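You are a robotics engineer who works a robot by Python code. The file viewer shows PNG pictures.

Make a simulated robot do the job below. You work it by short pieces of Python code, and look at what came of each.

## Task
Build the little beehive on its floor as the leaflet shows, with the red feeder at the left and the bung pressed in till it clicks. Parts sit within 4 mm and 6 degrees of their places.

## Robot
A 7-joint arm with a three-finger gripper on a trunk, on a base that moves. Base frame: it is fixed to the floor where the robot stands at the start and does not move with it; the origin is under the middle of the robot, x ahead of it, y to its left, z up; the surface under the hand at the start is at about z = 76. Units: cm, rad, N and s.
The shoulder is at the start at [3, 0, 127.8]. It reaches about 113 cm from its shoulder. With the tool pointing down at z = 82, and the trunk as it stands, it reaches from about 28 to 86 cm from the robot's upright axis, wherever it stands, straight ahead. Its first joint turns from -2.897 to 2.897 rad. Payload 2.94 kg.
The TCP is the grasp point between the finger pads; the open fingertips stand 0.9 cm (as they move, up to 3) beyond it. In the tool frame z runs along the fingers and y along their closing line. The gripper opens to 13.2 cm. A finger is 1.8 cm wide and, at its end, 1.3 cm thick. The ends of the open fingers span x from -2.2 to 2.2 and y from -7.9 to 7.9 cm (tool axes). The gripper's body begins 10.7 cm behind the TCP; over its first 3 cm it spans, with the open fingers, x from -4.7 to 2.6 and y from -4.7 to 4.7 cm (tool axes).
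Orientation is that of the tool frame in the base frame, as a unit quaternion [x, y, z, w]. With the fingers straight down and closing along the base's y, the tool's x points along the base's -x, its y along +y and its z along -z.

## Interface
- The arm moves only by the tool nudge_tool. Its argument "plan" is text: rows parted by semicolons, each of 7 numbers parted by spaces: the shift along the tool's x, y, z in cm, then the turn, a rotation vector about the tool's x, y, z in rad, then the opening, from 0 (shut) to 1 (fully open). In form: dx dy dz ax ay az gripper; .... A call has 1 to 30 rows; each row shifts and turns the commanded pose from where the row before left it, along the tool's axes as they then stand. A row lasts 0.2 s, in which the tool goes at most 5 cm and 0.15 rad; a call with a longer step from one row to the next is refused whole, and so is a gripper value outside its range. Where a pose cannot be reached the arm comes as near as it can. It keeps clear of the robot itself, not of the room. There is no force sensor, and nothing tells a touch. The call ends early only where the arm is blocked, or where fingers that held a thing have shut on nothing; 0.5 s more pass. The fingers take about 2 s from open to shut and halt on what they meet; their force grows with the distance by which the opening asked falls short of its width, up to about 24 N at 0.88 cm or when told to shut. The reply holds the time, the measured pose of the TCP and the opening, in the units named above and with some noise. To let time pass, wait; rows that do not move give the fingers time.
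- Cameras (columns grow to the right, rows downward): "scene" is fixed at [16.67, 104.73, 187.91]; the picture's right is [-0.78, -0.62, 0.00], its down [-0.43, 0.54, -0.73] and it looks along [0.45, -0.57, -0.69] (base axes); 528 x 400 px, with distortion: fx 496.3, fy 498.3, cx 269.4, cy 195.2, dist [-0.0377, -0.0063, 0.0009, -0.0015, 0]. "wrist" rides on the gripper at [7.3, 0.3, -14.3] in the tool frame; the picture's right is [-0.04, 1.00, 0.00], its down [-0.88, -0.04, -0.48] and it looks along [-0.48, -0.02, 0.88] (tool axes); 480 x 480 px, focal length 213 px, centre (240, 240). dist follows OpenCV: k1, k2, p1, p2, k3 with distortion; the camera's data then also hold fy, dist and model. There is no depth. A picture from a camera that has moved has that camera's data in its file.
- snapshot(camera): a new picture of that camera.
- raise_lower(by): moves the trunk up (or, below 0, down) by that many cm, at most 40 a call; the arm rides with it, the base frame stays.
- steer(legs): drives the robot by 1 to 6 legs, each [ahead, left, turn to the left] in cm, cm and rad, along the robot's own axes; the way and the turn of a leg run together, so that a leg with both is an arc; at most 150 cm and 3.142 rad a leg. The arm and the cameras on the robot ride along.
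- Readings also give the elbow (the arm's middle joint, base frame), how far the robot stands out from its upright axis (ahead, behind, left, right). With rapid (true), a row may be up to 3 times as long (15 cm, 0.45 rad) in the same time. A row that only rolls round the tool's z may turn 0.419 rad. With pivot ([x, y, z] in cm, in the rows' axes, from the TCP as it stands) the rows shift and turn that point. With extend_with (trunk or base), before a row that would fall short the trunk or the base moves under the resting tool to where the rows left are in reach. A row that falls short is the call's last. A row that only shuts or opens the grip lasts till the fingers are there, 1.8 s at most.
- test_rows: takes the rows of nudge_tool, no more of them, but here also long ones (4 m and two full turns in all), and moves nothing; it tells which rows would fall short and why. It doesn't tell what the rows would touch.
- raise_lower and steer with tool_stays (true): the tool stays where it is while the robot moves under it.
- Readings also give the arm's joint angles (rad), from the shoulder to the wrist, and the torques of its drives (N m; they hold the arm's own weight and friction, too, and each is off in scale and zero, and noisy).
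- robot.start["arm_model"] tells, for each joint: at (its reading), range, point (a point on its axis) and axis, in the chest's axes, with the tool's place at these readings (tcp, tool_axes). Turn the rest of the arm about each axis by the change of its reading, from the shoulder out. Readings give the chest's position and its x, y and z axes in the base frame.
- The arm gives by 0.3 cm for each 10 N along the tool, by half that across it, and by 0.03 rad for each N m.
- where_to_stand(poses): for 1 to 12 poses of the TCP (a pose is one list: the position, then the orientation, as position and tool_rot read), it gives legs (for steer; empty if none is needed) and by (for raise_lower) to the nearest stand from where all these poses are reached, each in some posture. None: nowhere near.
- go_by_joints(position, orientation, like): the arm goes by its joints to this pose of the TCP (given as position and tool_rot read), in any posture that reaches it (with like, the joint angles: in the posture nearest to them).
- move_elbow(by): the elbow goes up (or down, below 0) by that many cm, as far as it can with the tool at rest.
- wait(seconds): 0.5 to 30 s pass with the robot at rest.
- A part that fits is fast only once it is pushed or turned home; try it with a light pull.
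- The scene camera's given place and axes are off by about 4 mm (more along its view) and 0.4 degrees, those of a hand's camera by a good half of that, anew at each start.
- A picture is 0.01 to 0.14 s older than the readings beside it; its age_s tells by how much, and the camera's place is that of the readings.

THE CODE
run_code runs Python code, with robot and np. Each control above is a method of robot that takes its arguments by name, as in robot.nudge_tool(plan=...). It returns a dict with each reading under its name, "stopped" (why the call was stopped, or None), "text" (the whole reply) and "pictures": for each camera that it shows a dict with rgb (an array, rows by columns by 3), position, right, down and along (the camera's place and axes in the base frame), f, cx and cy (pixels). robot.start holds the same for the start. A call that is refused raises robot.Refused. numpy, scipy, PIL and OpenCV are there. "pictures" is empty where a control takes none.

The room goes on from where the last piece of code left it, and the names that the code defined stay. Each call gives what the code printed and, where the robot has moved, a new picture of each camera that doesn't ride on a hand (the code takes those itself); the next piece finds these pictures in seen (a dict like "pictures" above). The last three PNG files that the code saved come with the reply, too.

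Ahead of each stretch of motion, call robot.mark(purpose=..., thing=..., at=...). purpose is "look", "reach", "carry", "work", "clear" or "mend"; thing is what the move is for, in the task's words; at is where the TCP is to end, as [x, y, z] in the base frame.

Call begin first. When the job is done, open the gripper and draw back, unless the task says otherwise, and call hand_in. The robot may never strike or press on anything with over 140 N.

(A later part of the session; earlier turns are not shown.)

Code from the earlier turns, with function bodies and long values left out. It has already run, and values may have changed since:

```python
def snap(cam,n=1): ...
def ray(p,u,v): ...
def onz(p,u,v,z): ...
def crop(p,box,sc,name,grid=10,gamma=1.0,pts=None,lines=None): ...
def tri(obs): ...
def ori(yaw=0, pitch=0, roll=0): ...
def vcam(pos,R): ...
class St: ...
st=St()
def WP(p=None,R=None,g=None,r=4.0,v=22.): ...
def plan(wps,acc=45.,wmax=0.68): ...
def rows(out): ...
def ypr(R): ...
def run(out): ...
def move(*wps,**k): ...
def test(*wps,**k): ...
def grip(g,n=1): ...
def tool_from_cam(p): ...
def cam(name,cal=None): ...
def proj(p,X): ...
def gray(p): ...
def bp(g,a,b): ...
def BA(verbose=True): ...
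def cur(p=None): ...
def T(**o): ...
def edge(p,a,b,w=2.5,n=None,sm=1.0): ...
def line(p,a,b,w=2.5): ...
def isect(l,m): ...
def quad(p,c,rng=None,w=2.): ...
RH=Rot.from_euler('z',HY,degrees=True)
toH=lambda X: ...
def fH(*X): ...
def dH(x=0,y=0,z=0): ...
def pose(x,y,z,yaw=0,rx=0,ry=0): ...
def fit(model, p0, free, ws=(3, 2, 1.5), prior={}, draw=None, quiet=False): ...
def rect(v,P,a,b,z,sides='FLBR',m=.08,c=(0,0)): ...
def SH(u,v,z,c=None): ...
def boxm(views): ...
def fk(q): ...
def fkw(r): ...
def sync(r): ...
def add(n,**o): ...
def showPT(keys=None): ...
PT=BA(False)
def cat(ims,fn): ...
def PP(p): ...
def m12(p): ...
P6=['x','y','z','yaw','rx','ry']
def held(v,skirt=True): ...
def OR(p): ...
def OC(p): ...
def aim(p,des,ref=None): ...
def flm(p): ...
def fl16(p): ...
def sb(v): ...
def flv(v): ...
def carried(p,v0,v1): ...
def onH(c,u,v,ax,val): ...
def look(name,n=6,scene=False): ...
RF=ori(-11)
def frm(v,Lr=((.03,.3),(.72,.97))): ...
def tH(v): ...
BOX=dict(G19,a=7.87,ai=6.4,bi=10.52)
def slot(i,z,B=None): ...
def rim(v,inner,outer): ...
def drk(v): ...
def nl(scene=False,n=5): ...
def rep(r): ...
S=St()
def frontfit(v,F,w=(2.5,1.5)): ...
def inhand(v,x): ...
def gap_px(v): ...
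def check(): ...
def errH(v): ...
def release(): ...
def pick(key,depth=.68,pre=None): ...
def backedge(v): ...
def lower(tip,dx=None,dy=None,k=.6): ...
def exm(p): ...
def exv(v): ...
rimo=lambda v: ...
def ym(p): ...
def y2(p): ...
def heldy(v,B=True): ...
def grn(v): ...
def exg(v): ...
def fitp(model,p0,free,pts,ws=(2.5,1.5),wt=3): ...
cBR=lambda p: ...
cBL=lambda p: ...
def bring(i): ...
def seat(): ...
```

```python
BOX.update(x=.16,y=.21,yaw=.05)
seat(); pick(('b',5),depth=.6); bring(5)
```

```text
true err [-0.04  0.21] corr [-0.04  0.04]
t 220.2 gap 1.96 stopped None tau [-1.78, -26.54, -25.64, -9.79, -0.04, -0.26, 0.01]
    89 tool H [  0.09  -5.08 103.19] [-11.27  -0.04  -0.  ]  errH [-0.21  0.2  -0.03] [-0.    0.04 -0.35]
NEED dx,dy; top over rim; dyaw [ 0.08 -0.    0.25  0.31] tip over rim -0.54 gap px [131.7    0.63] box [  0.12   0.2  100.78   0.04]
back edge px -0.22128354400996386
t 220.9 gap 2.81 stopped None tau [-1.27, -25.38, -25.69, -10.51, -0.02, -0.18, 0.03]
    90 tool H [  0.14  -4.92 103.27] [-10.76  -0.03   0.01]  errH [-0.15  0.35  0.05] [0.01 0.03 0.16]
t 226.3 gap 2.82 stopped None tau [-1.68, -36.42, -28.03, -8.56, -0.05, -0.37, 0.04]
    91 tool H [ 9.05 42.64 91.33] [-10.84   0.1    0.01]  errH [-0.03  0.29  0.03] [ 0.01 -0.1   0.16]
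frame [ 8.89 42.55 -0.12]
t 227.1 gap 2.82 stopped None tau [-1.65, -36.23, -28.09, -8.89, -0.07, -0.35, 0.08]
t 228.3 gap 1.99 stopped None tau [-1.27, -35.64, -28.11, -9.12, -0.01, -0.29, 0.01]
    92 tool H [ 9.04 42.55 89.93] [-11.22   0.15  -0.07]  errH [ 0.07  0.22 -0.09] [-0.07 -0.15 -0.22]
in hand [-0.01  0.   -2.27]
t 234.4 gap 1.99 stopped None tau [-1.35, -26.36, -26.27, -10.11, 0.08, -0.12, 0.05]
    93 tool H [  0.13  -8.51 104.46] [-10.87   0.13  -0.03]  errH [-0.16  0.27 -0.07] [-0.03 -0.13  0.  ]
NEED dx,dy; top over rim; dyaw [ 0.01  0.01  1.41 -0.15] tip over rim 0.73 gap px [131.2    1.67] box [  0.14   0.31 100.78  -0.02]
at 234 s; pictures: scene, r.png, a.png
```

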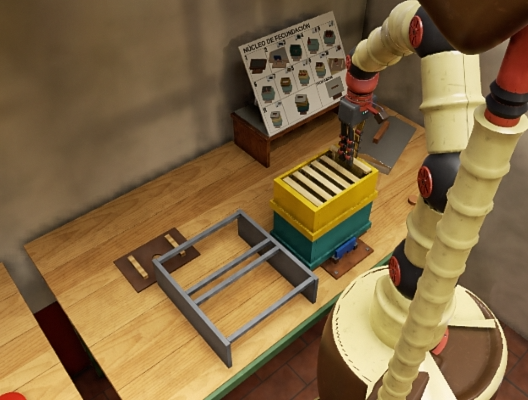

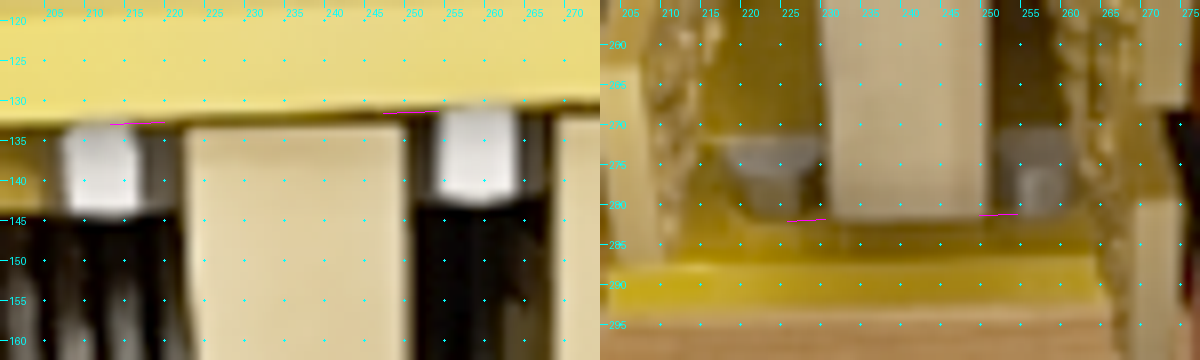

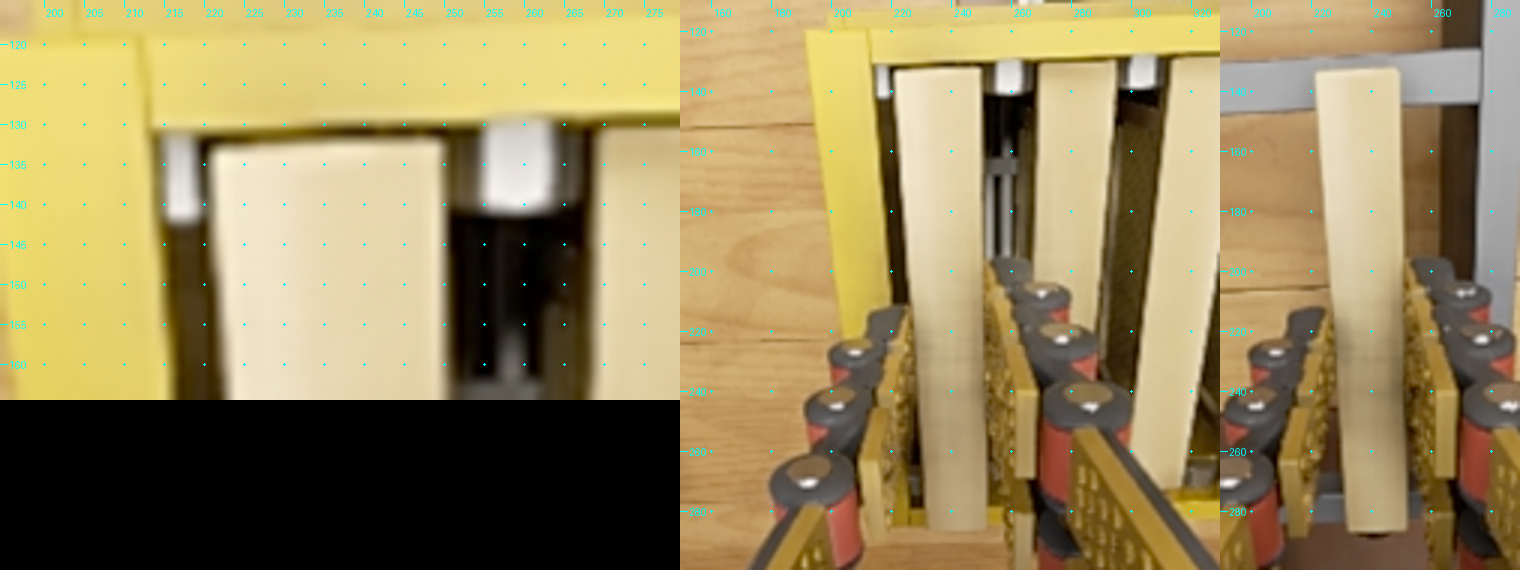

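```python
lower(.05,dx=.03,dy=.02); be=backedge(S.v); print(be)
if abs(S.d[0]-.02)<.085 and abs(S.d[1])<.2 and S.tip<.22: release()
def crm(p):
    P=PP(p);return rect('W10',P,p['a'],p['b'],0)+rect('W11',P,p['a'],p['b'],0,'FRB')+rect('W12',P,p['a'],p['b'],0,['F','R',('B',.05,.5)])+rect('S0',P,p['a'],p['b'],0,'B')
CB=fit(crm,dict(x=24.69,y=41.92,z=76.6,yaw=0,a=6.93,b=10.35),['x','y','z','yaw','a','b'],ws=(1.5,1.2))
print(toH(T(W10=(159,121),W11=(270,141.5),W12=(282,145.5),S0=(168,233.3))),toH(T(W10=(160.5,130),W11=(270,149.3),W12=(282,157),S0=(164,235.7))),toH(T(W10=(209.7,127.3),W11=(318.3,147.3),W12=(347.3,154.3))))
print(toH(T(W10=(174,196.3),S0=(126.7,256.5))),toH(T(W10=(216.3,194),W11=(310.7,209.3),W12=(333,233.7),S0=(143.5,277))),toH(T(W10=(216,187.5),W12=(333.5,225.5),S0=(147.3,274.7))))
crop(cam('W10'),(135,85,240,220),8,'b.png',gamma=.7);
```

```text
true err [-0.14  0.17] corr [-0.  0.]
t 235.1 gap 1.99 stopped None tau [-1.66, -24.31, -24.18, -8.76, -0.33, 0.2, 0.09]
    94 tool H [  0.19  -8.58 103.78] [-10.78   0.65   0.05]  errH [-0.13  0.18 -0.06] [ 0.06 -0.65  0.09]
NEED dx,dy; top over rim; dyaw [-0.06  0.09  0.74 -0.1 ] tip over rim 0.05 gap px [130.8    2.73] box [  0.12   0.31 100.78   0.12]
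0.2886668209339973
t 236.1 gap 2.83 stopped None tau [-2.4, -24.77, -25.55, -9.76, 0.0, -0.43, 0.12]
    95 tool H [  0.05  -8.62 103.78] [-10.79   0.16  -0.24]  errH [-0.27  0.14 -0.06] [-0.23 -0.16  0.08]
{'x': 24.71, 'y': 41.96, 'z': 76.5, 'yaw': -0.0, 'a': 6.97, 'b': 10.38}
  res [0.0, -0.1, -0.0, -0.1, 0.0, -0.1, -0.0, -0.0, 0.1, 0.1, 0.0]
[100.93  45.9   77.9 ] [-0.64 -0.08  0.22 -0.64  0.25  0.53 -0.07  0.26]
[101.16  47.31  77.96] [-0.26 -0.18  0.22 -0.18  0.    0.08 -0.12  0.13]
[92.25 49.04 77.96] [ 0.03 -0.11 -0.01 -0.09 -0.06  0.22]
[29.22 35.08 77.9 ] [29.18 36.5  77.96] [20.1  36.5  77.96]
[103.34  59.49  78.34] [-0.11  0.13  0.14  0.07]
[94.55 61.17 77.95] [ 0.47 -0.15  0.04 -0.14 -0.26 -0.06 -0.28 -0.14]
[94.34 59.87 77.73] [ 0.03 -0.19 -0.2   0.39  0.15  0.03]
[28.99 48.88 78.34] [20.04 48.85 77.95] [20.09 47.53 77.73]
at 236 s; pictures: scene, a.png, r.png, b.png
```

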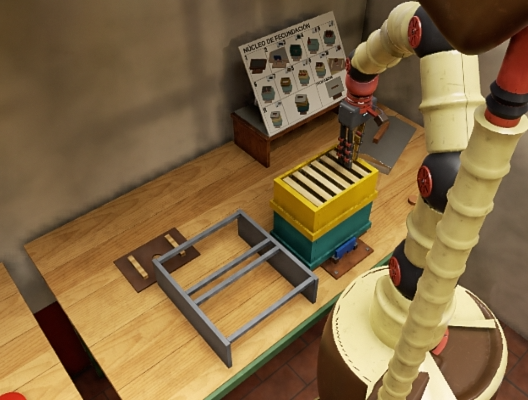

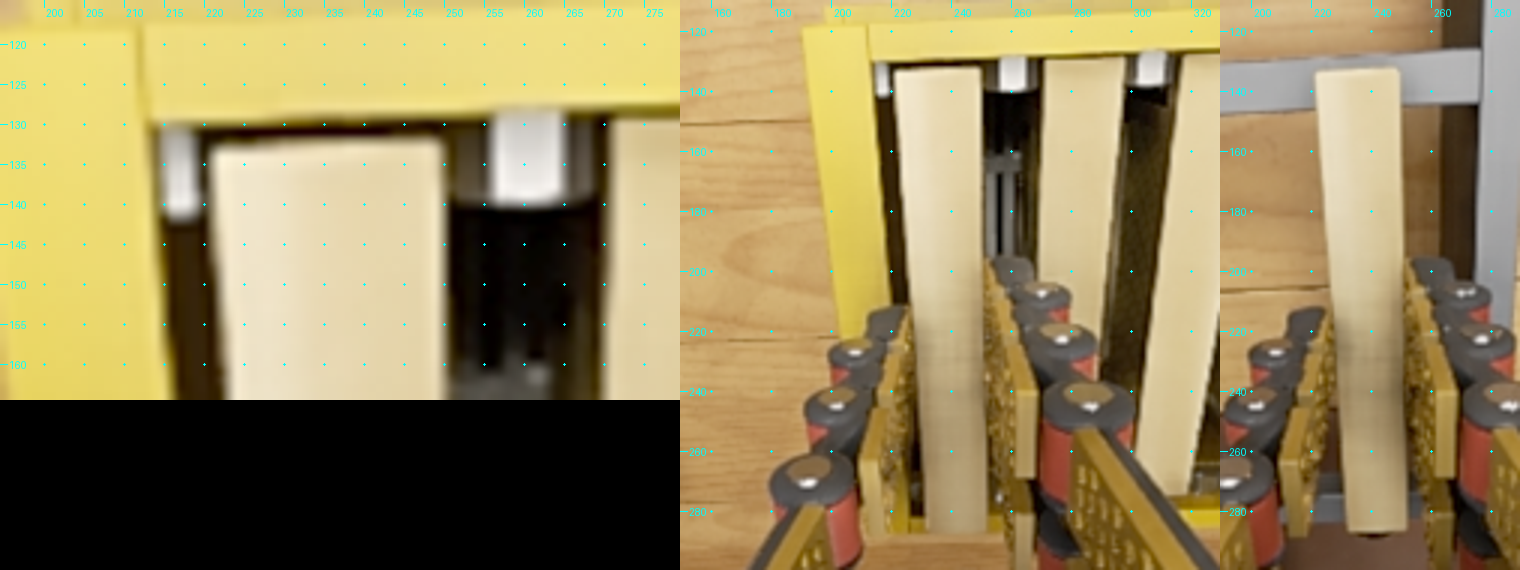

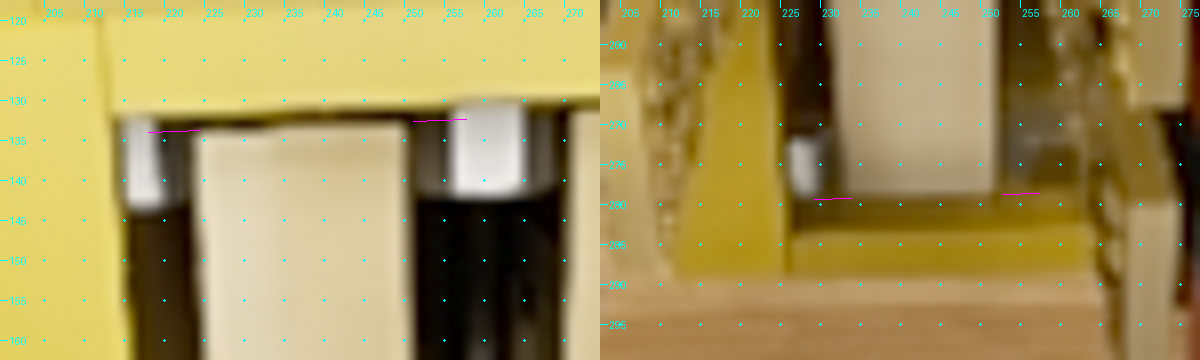

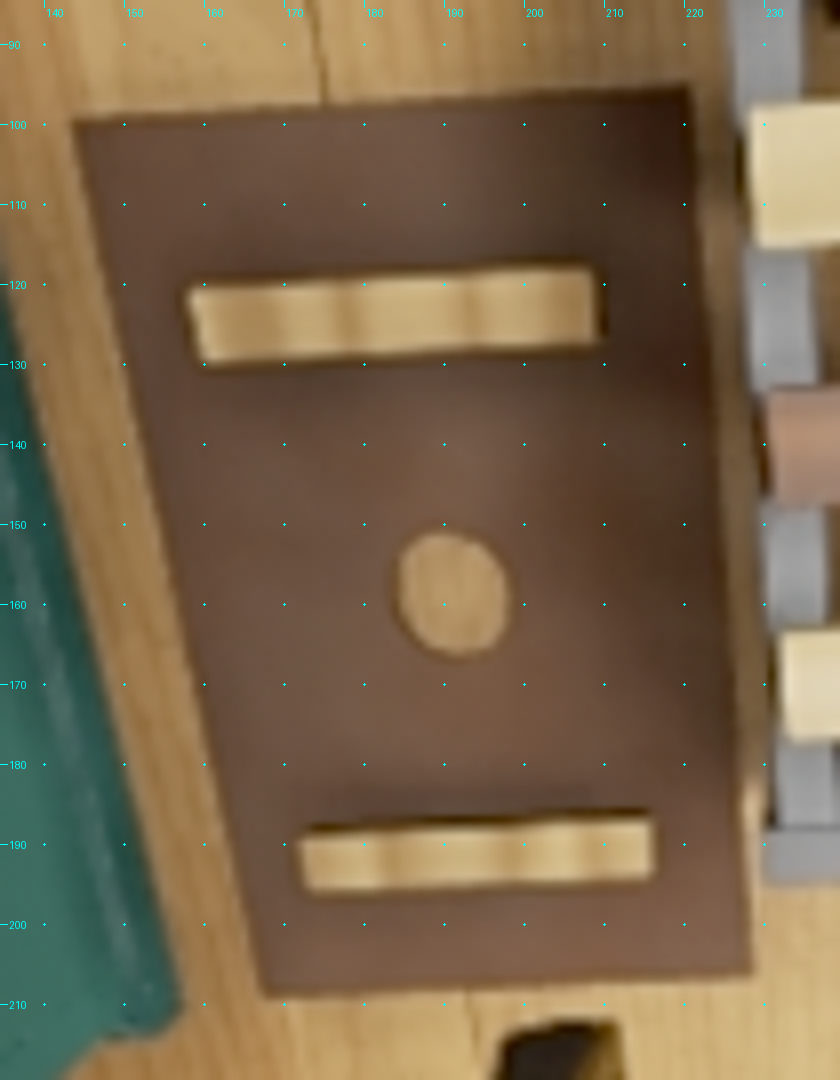

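```python
robot.mark(purpose='reach',thing='crown board',at=list(fH(24.66,35.8,79.8)))
move(WP(np.r_[st.p[:2],107.5],r=2.5,v=12),WP(fH(14,18,106),g=.24,r=8),WP(fH(24.66,35.62,96),RF,r=6),WP(fH(24.66,35.62,82),v=12),acc=28)
v=nl()
def cbv(v):
    def m(p):
        P=PP(p);return rect(v,P,p['a'],p['b'],0,['F','R','L',('B',.6,.97)])
    return m
def cbat(v):
    def m(p):
        P=PP(p);return rect(v,P,p['ba'],p['bb'],p['bz'],'FLB',c=(0,p['by']),m=.15)+rect(v,P,p['ba'],p['bb'],p['bz'],['F','B',('L',.02,.25),('R',.02,.25)],c=(0,-p['by']),m=.15)
    return m
C1=fit(cbv(v),dict(CB,ba=4.55,bb=.72,bz=1.42,by=6.2),['x','y','z','yaw'],ws=(3,1.5),draw=[(v,(140,80,470,320),4,'a.png')])
C1b=fit(cbat(v),C1,['x','y','yaw','ba','bb','by'],ws=(2,1.5),draw=[(v,(140,80,470,320),4,'b.png')])
```

```text
t 241.4 gap 3.12 stopped None tau [-1.81, -45.17, -31.24, -9.73, -0.06, -0.14, 0.01]
    96 tool H [24.67 35.76 81.99] [-10.94   0.23  -0.09]  errH [ 0.01  0.14 -0.01] [-0.09 -0.23  0.06]
{'x': 24.61, 'y': 41.91, 'z': 76.52, 'yaw': 0.06}
  res [0.1, 0.1, -0.1, -0.2]
{'x': 24.59, 'y': 41.93, 'yaw': 0.12, 'ba': 4.49, 'bb': 0.69, 'by': 6.2}
  res [-0.1, 0.0, 0.1, 0.0, -0.0, -0.0, 0.0]
at 241 s; pictures: scene, a.png, b.png
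```

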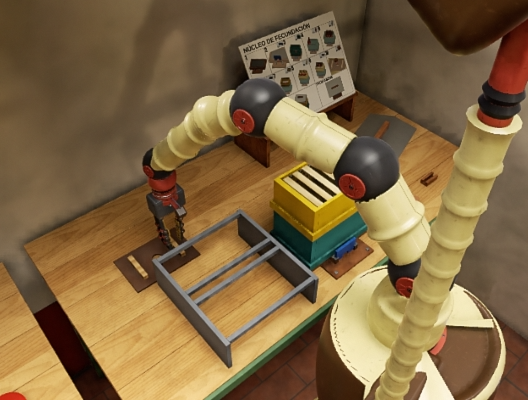

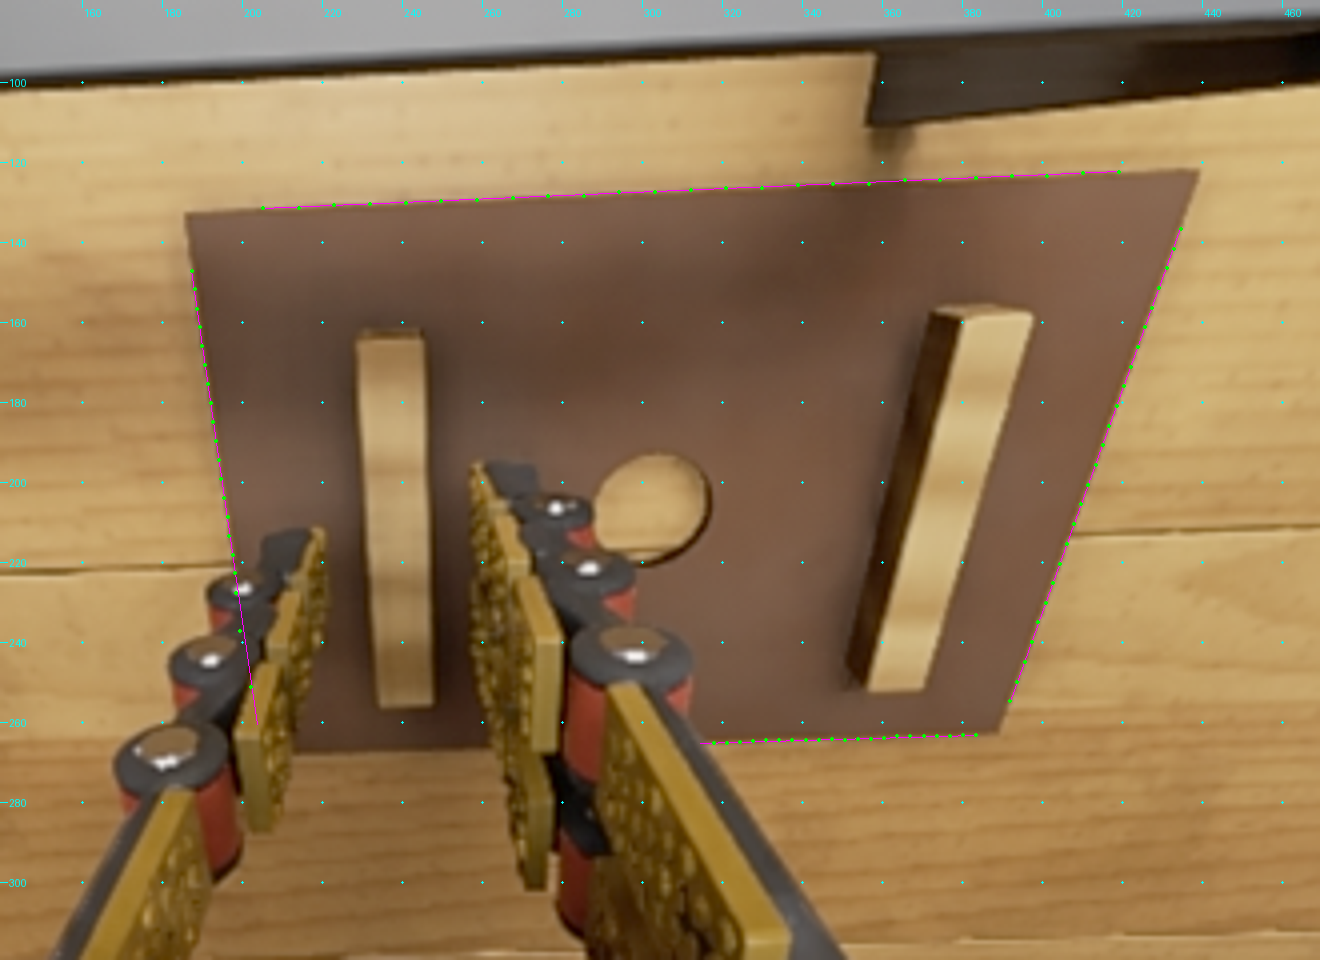

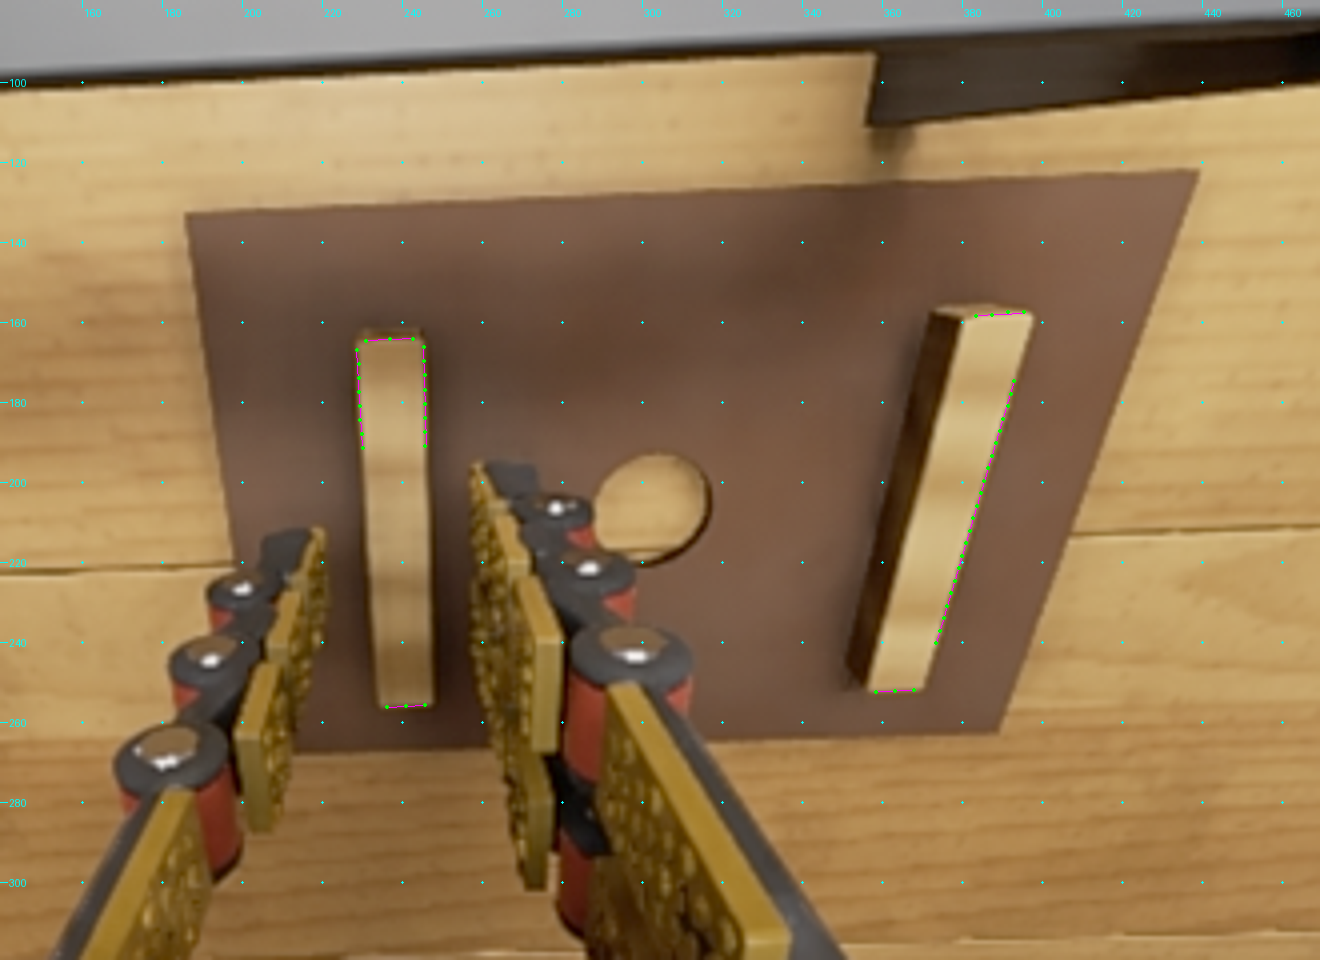

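```python
move(WP(dH(-.03,-.05,-2.27),g=.2,v=5),acc=15)
grip(0.); vg=nl(); assert 1.2<st.last['finger_gap']<1.6
C2=fit(cbv(vg),C1,P6,ws=(3,1.5))
robot.mark(purpose='carry',thing='crown board',at=list(fH(.2,-6,103.8)))
move(WP(dH(0,0,1.5),r=1,v=5),WP(dH(1.5,0,5),v=8),acc=18)
v=nl(True)
C3=fit(cbv(v),dict(carried(C2,vg,v),rx=-2),P6,ws=(8,4,2,1.5),draw=[(v,(140,80,480,320),4,'a.png')])
```

```text
t 242.7 gap 2.63 stopped None tau [-1.81, -47.16, -30.45, -9.01, -0.06, -0.35, 0.09]
t 243.7 gap 1.42 stopped None tau [-1.36, -46.7, -30.54, -9.1, -0.01, -0.18, 0.1]
    97 tool H [24.6  35.69 79.81] [-10.89   0.12  -0.25]  errH [-0.03  0.12  0.08] [-0.25 -0.12  0.11]
Traceback (most recent call last):
  File "code67", line 4, in <module>
    C2=fit(cbv(vg),C1,P6,ws=(3,1.5))
  File "code17", line 21, in fit
    s=least_squares(f,[p[k] for k in free],loss='cauchy',f_scale=.5); p.update(zip(free,s.x))
                       ~^^^
KeyError: 'rx'
at 244 s; pictures: scene
```

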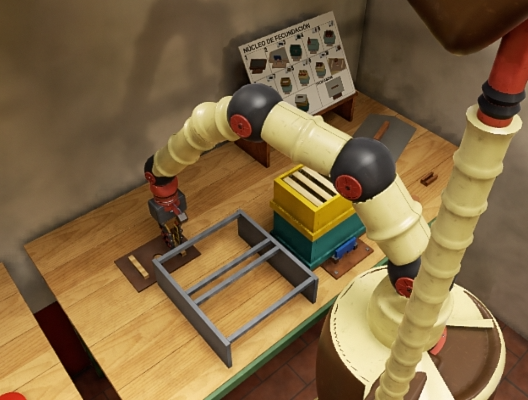

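```python
C2=fit(cbv(vg),dict(C1,rx=0,ry=0),P6,ws=(3,1.5))
robot.mark(purpose='carry',thing='crown board',at=list(fH(.2,-6,103.8)))
move(WP(dH(0,0,1.5),r=1,v=5),WP(dH(1.5,0,5),v=8),acc=18)
v=nl(True)
C3=fit(cbv(v),dict(carried(C2,vg,v),rx=-2),P6,ws=(8,4,2,1.5),draw=[(v,(140,80,480,320),4,'a.png')])
```

```text
{'x': 24.52, 'y': 41.86, 'z': 76.54, 'yaw': 0.25, 'rx': 0.08, 'ry': 0.18}
  res [0.1, 0.0, -0.0, -0.1]
t 245.0 gap 1.42 stopped None tau [-1.13, -46.97, -32.17, -10.17, -0.15, -0.21, 0.03]
    98 tool H [26.06 35.83 84.72] [-10.9    0.05  -0.32]  errH [-0.07  0.26 -0.01] [-0.32 -0.05  0.1 ]
{'x': 25.98, 'y': 42.0, 'z': 81.45, 'yaw': 0.23, 'rx': -0.15, 'ry': 0.27}
  res [0.0, 0.0, -0.0, -0.1]
at 245 s; pictures: scene, a.png
```

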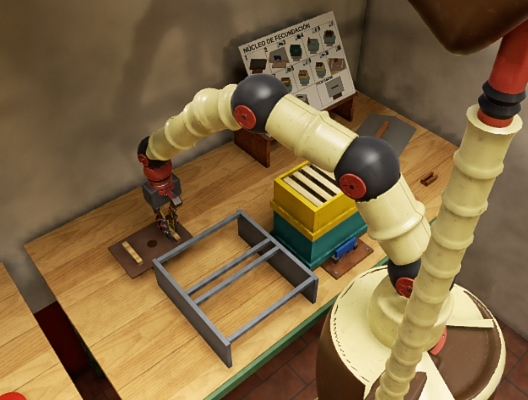

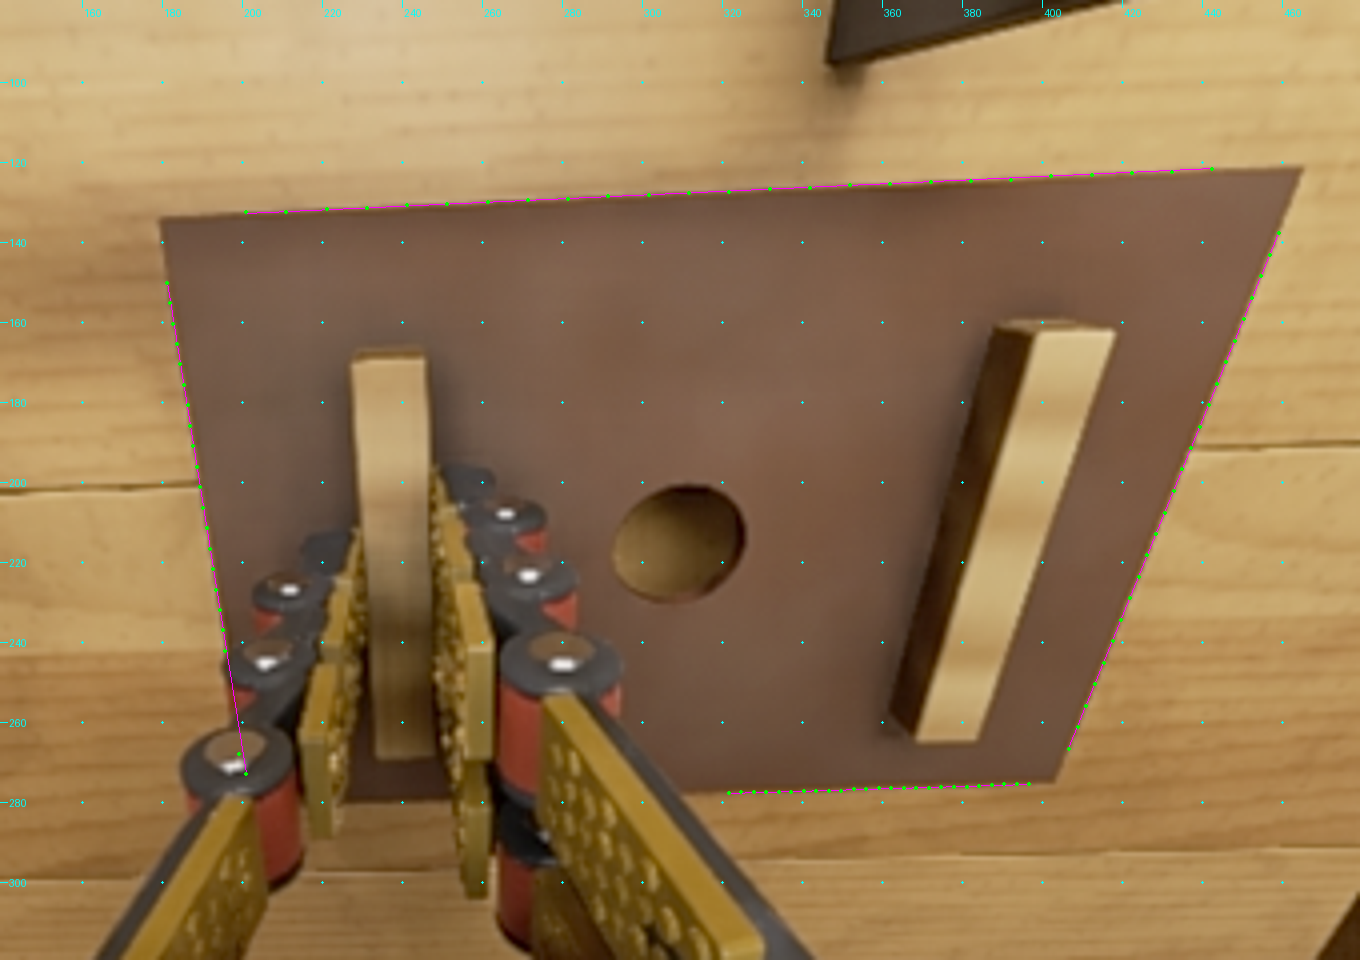

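```python
vg=v; C3=dict(C3,ry=.15)
t,R=aim(C3,dict(x=BOX['x'],y=BOX['y'],z=BOX['z']+1.3),cam(vg)['tool']); t=t-RH.apply([-.12,.2,-.05]); print(toH(t),ypr(R))
move(WP(fH(26.2,35.6,108.5),r=14,v=18),WP(np.r_[t[:2],108.5],R,r=2.5,v=20),WP(t,v=4),acc=25)
v=nl(True)
C4=fit(cbv(v),carried(C3,vg,v),P6,ws=(2,1.5),draw=[(v,(130,80,480,320),4,'a.png')]); print({k:round(float(carried(C3,vg,v)[k]),2) for k in P6})
B4=fit(rim(v,[],[('F',.02,.9),('R',.05,.7),('L',.3,.95)]),BOX,['x','y','z','yaw'],ws=(3,1.5),draw=[(v,(130,80,480,320),4,'b.png')])
```

```text
[  0.33  -6.17 105.38] [-11.14   0.2   -0.17]
t 250.5 gap 1.42 stopped None tau [-1.34, -26.2, -25.76, -10.11, 0.1, -0.36, 0.02]
    99 tool H [  0.35  -6.11 105.37] [-10.89   0.11  -0.3 ]  errH [ 0.03  0.07 -0.01] [-0.13  0.09  0.24]
{'x': 0.25, 'y': 0.08, 'z': 102.11, 'yaw': 0.21, 'rx': -0.31, 'ry': 0.1}
  res [-0.0, 0.0, -0.0, -0.1]
{'x': 0.28, 'y': 0.07, 'z': 102.11, 'yaw': 0.24, 'rx': -0.13, 'ry': 0.09}
{'x': 0.17, 'y': 0.21, 'z': 100.9, 'yaw': 0.03}
  res [0.1, -0.0, -0.0]
at 251 s; pictures: scene, a.png, b.png
```

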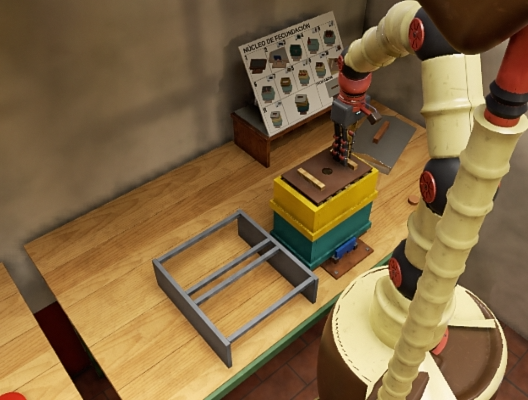

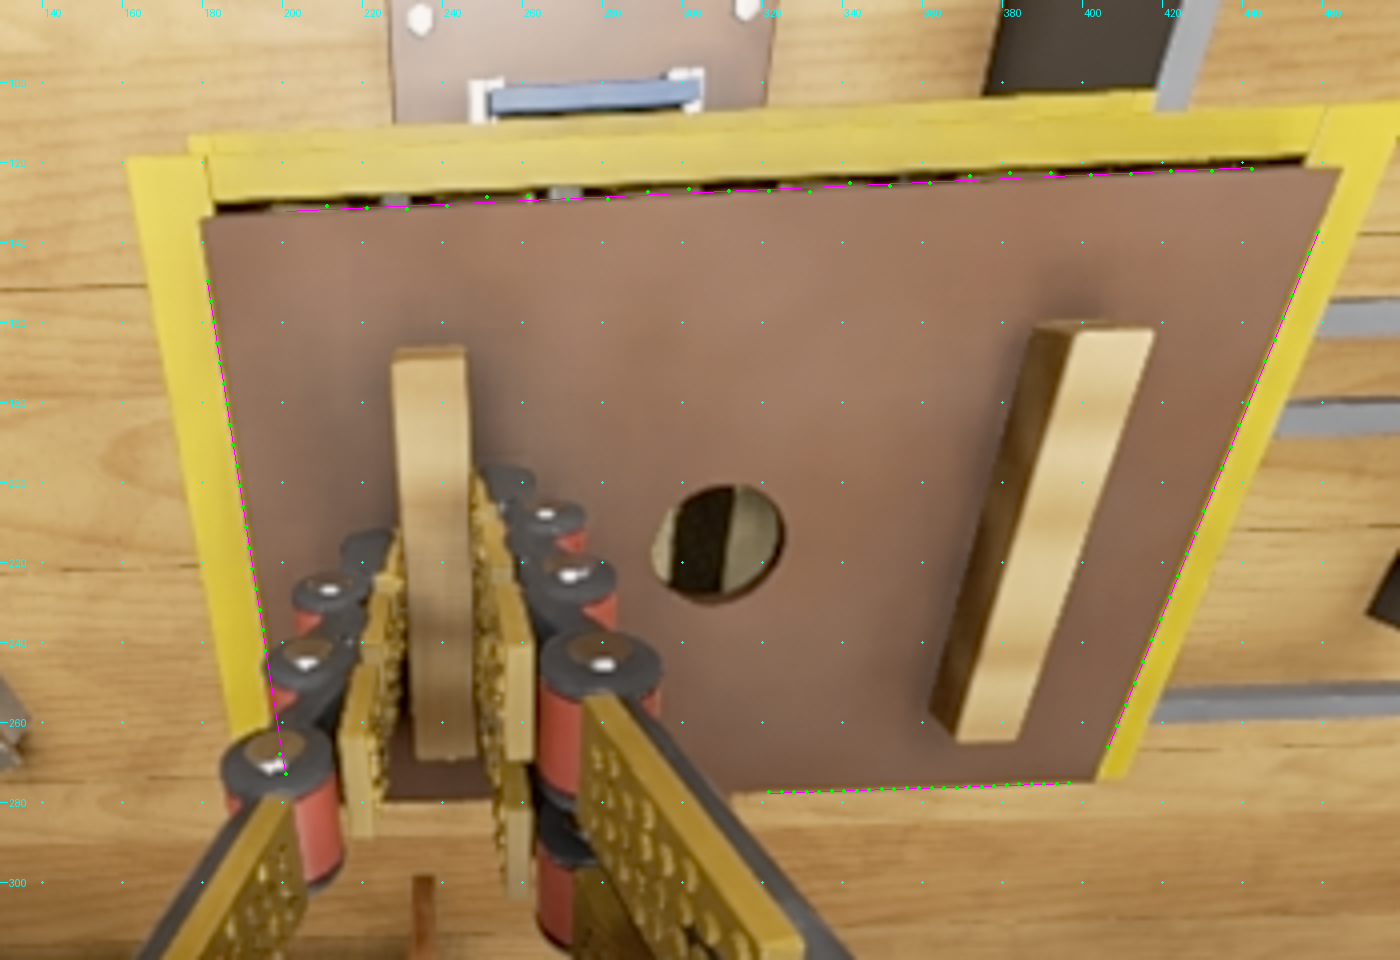

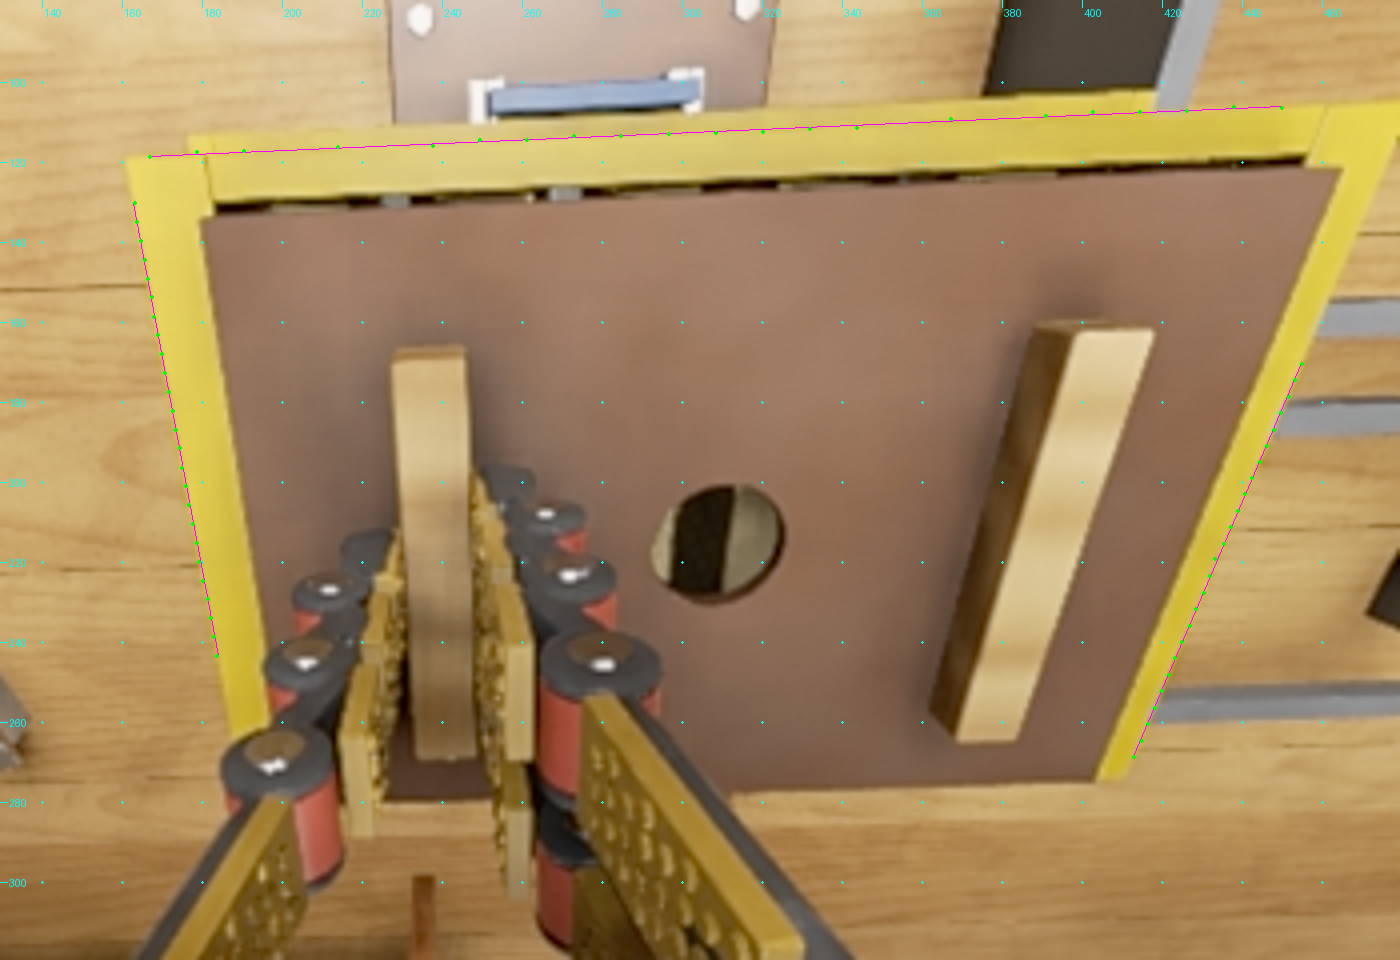

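```python
t,R=aim(dict(C4,rx=-.15,ry=0),dict(x=C4['x']-.04,y=C4['y']+.08,z=C4['z']-.3,yaw=C4['yaw']-.08)); print(toH(t)-toH(st.p))
move(WP(t,R,r=.2,v=2),WP(t-[0,0,.95],v=2.5),acc=10)
v=nl(True)
def cbv2(v):
    def m(p):
        P=PP(p);return rect(v,P,p['ba'],p['bb'],p['bz'],'FLB',c=(0,p['by']),m=.15)+rect(v,P,p['ba'],p['bb'],p['bz'],['F','B',('L',.02,.2),('R',.02,.25)],c=(0,-p['by']),m=.15)
    return m
dims=dict(ba=4.49,bb=.69,by=6.2)
fit(cbv2('W99'),dict(C4,**dims),P6,ws=(2,1.5))
C5=fit(cbv2(v),dict(carried(C4,'W99',v),**dims),P6,ws=(2,1.5)); print({k:round(float(carried(C4,'W99',v)[k]),2) for k in P6})
B5=fit(rim(v,[('F',.03,.9)],[('R',.05,.7),('L',.4,.95)]),BOX,['x','y','z','yaw'],ws=(2.5,1.5))
crop(cam(v),(130,90,480,310),4,'a.png',grid=20);
```

```text
[-0.05  0.07 -0.32]
t 251.6 gap 1.42 stopped None tau [-1.5, -26.56, -25.89, -10.13, 0.01, -0.33, 0.03]
    100 tool H [  0.18  -6.   104.05] [-11.3    0.45   0.07]  errH [-0.1   0.1  -0.06] [ 0.09 -0.25 -0.08]
{'x': 0.26, 'y': 0.08, 'z': 102.11, 'yaw': 0.25, 'rx': -0.33, 'ry': 0.02}
  res [0.0, -0.0, 0.0, 0.0, 0.0, -0.0, -0.0]
{'x': 0.13, 'y': 0.2, 'z': 100.84, 'yaw': -0.06, 'rx': 0.18, 'ry': -0.41}
  res [-0.0, 0.0, -0.1, -0.0, 0.1, 0.0, -0.1]
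{'x': 0.14, 'y': 0.2, 'z': 100.83, 'yaw': -0.19, 'rx': 0.06, 'ry': -0.23}
{'x': 0.12, 'y': 0.28, 'z': 100.74, 'yaw': 0.02}
  res [-0.0, 0.0, 0.0]
at 252 s; pictures: scene, a.png
```

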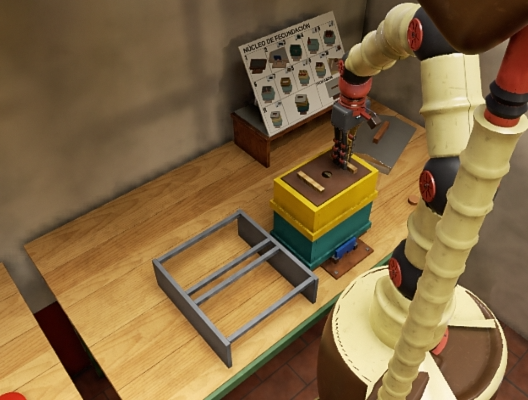

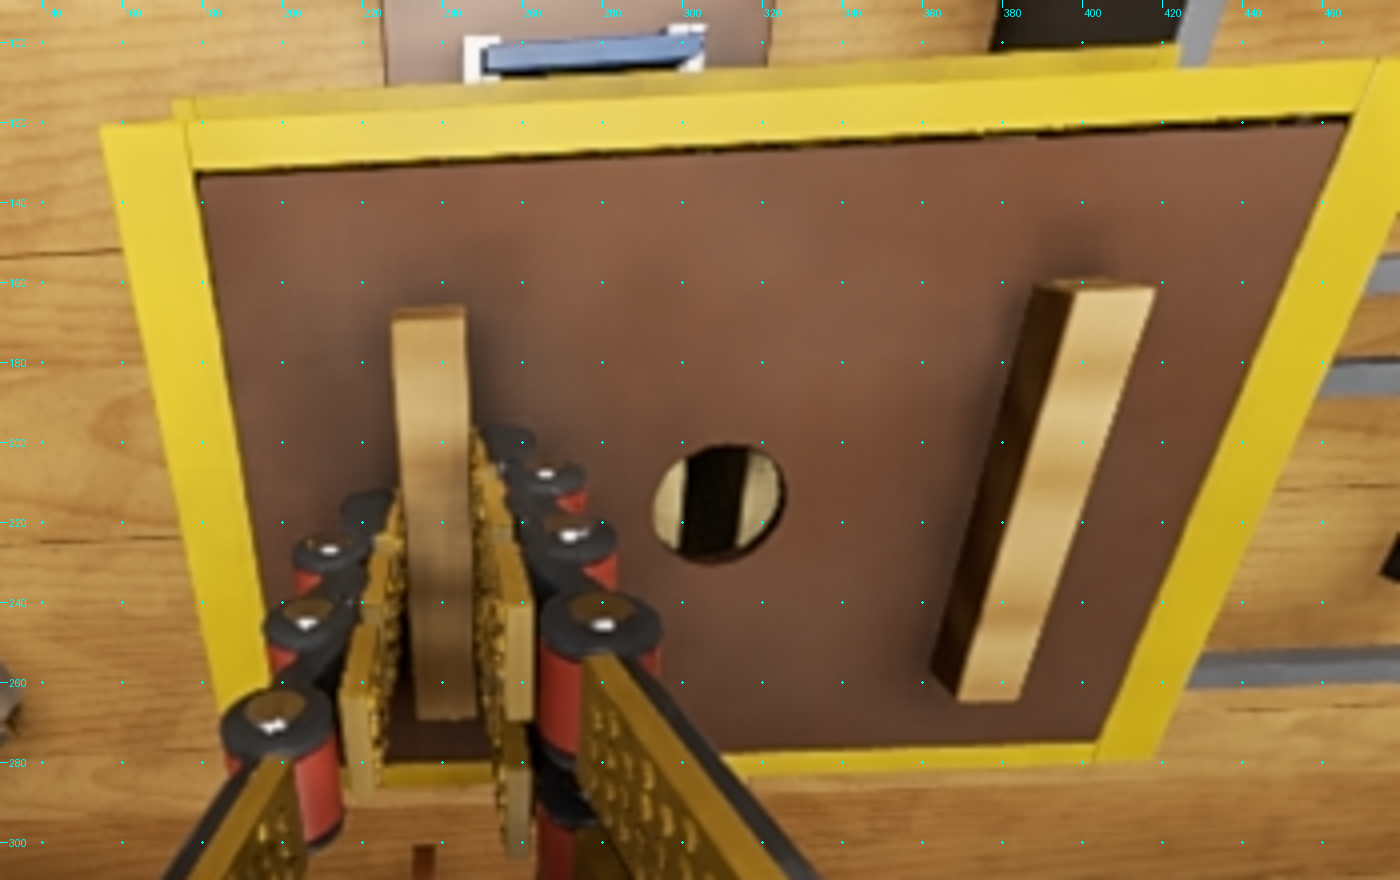

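```python
move(WP(dH(0,0,-.15),v=2))
robot.mark(purpose='clear',thing='crown board',at=list(dH(0,0,4)))
grip(.24); v=nl()
C6=fit(cbv2(v),C5,P6,ws=(2.5,1.5)); B6=fit(rim(v,[('F',.03,.9)],[('R',.05,.7),('L',.4,.95)]),BOX,['x','y','z','yaw'],ws=(2.5,1.5))
crop(cam(v),(130,90,480,310),4,'b.png',grid=20)
assert C6['z']<B6['z']+.1 and abs(C6['rx'])<.8 and abs(C6['ry'])<.9
vcb=v
move(WP(dH(0,0,4.5),g=.42,v=12),acc=30)
robot.mark(purpose='reach',thing='bung',at=list(fH(-9,-33.3,79.7)))
b0=np.array(st.last['robot x, y, heading']); pc,Rc=st.p.copy(),st.R
d=RH.apply([-.8,-27,0]); r=robot.steer(legs=[[d[0],d[1],0]]); st.last=r; print(r['stopped'],r['robot x, y, heading'],toH(r['robot x, y, heading'][:2]+[0]))
st.p,st.R=cur()
v=nl(True); vroof=v
crop(cam(v),(0,0,480,360),3,'a.png',grid=20,gamma=.8,pts=[PT[k] for k in('bung','rFL','rFR','rBL','rBR','hLB')]);
```

```text
t 252.1 gap 1.42 stopped None tau [-1.74, -26.41, -26.52, -10.18, -0.02, -0.2, 0.04]
t 253.1 gap 3.15 stopped None tau [-1.81, -25.54, -25.78, -9.96, 0.04, -0.21, -0.03]
    101 tool H [  0.15  -6.07 103.97] [-11.37   0.27   0.12]  errH [-0.13  0.03  0.01] [ 0.14 -0.07 -0.16]
{'x': 0.12, 'y': 0.13, 'z': 100.71, 'yaw': -0.24, 'rx': 0.07, 'ry': -0.02}
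  res [-0.1, 0.0, 0.1, 0.1, 0.1, 0.2, -0.1]
{'x': 0.16, 'y': 0.18, 'z': 100.82, 'yaw': -0.01}
  res [-0.0, -0.0, -0.0]
t 254.3 gap 5.51 stopped None tau [-1.6, -23.76, -25.65, -10.57, 0.04, -0.24, 0.11]
None [19.8, 14.6, -0.004] [-44.45 -11.13   0.  ]
    102 tool H [ -0.55 -33.76 108.39] [-11.39   0.21   0.09]  errH [-0. -0.  0.] [-0.  0.  0.]
at 257 s; pictures: scene, b.png, a.png
```

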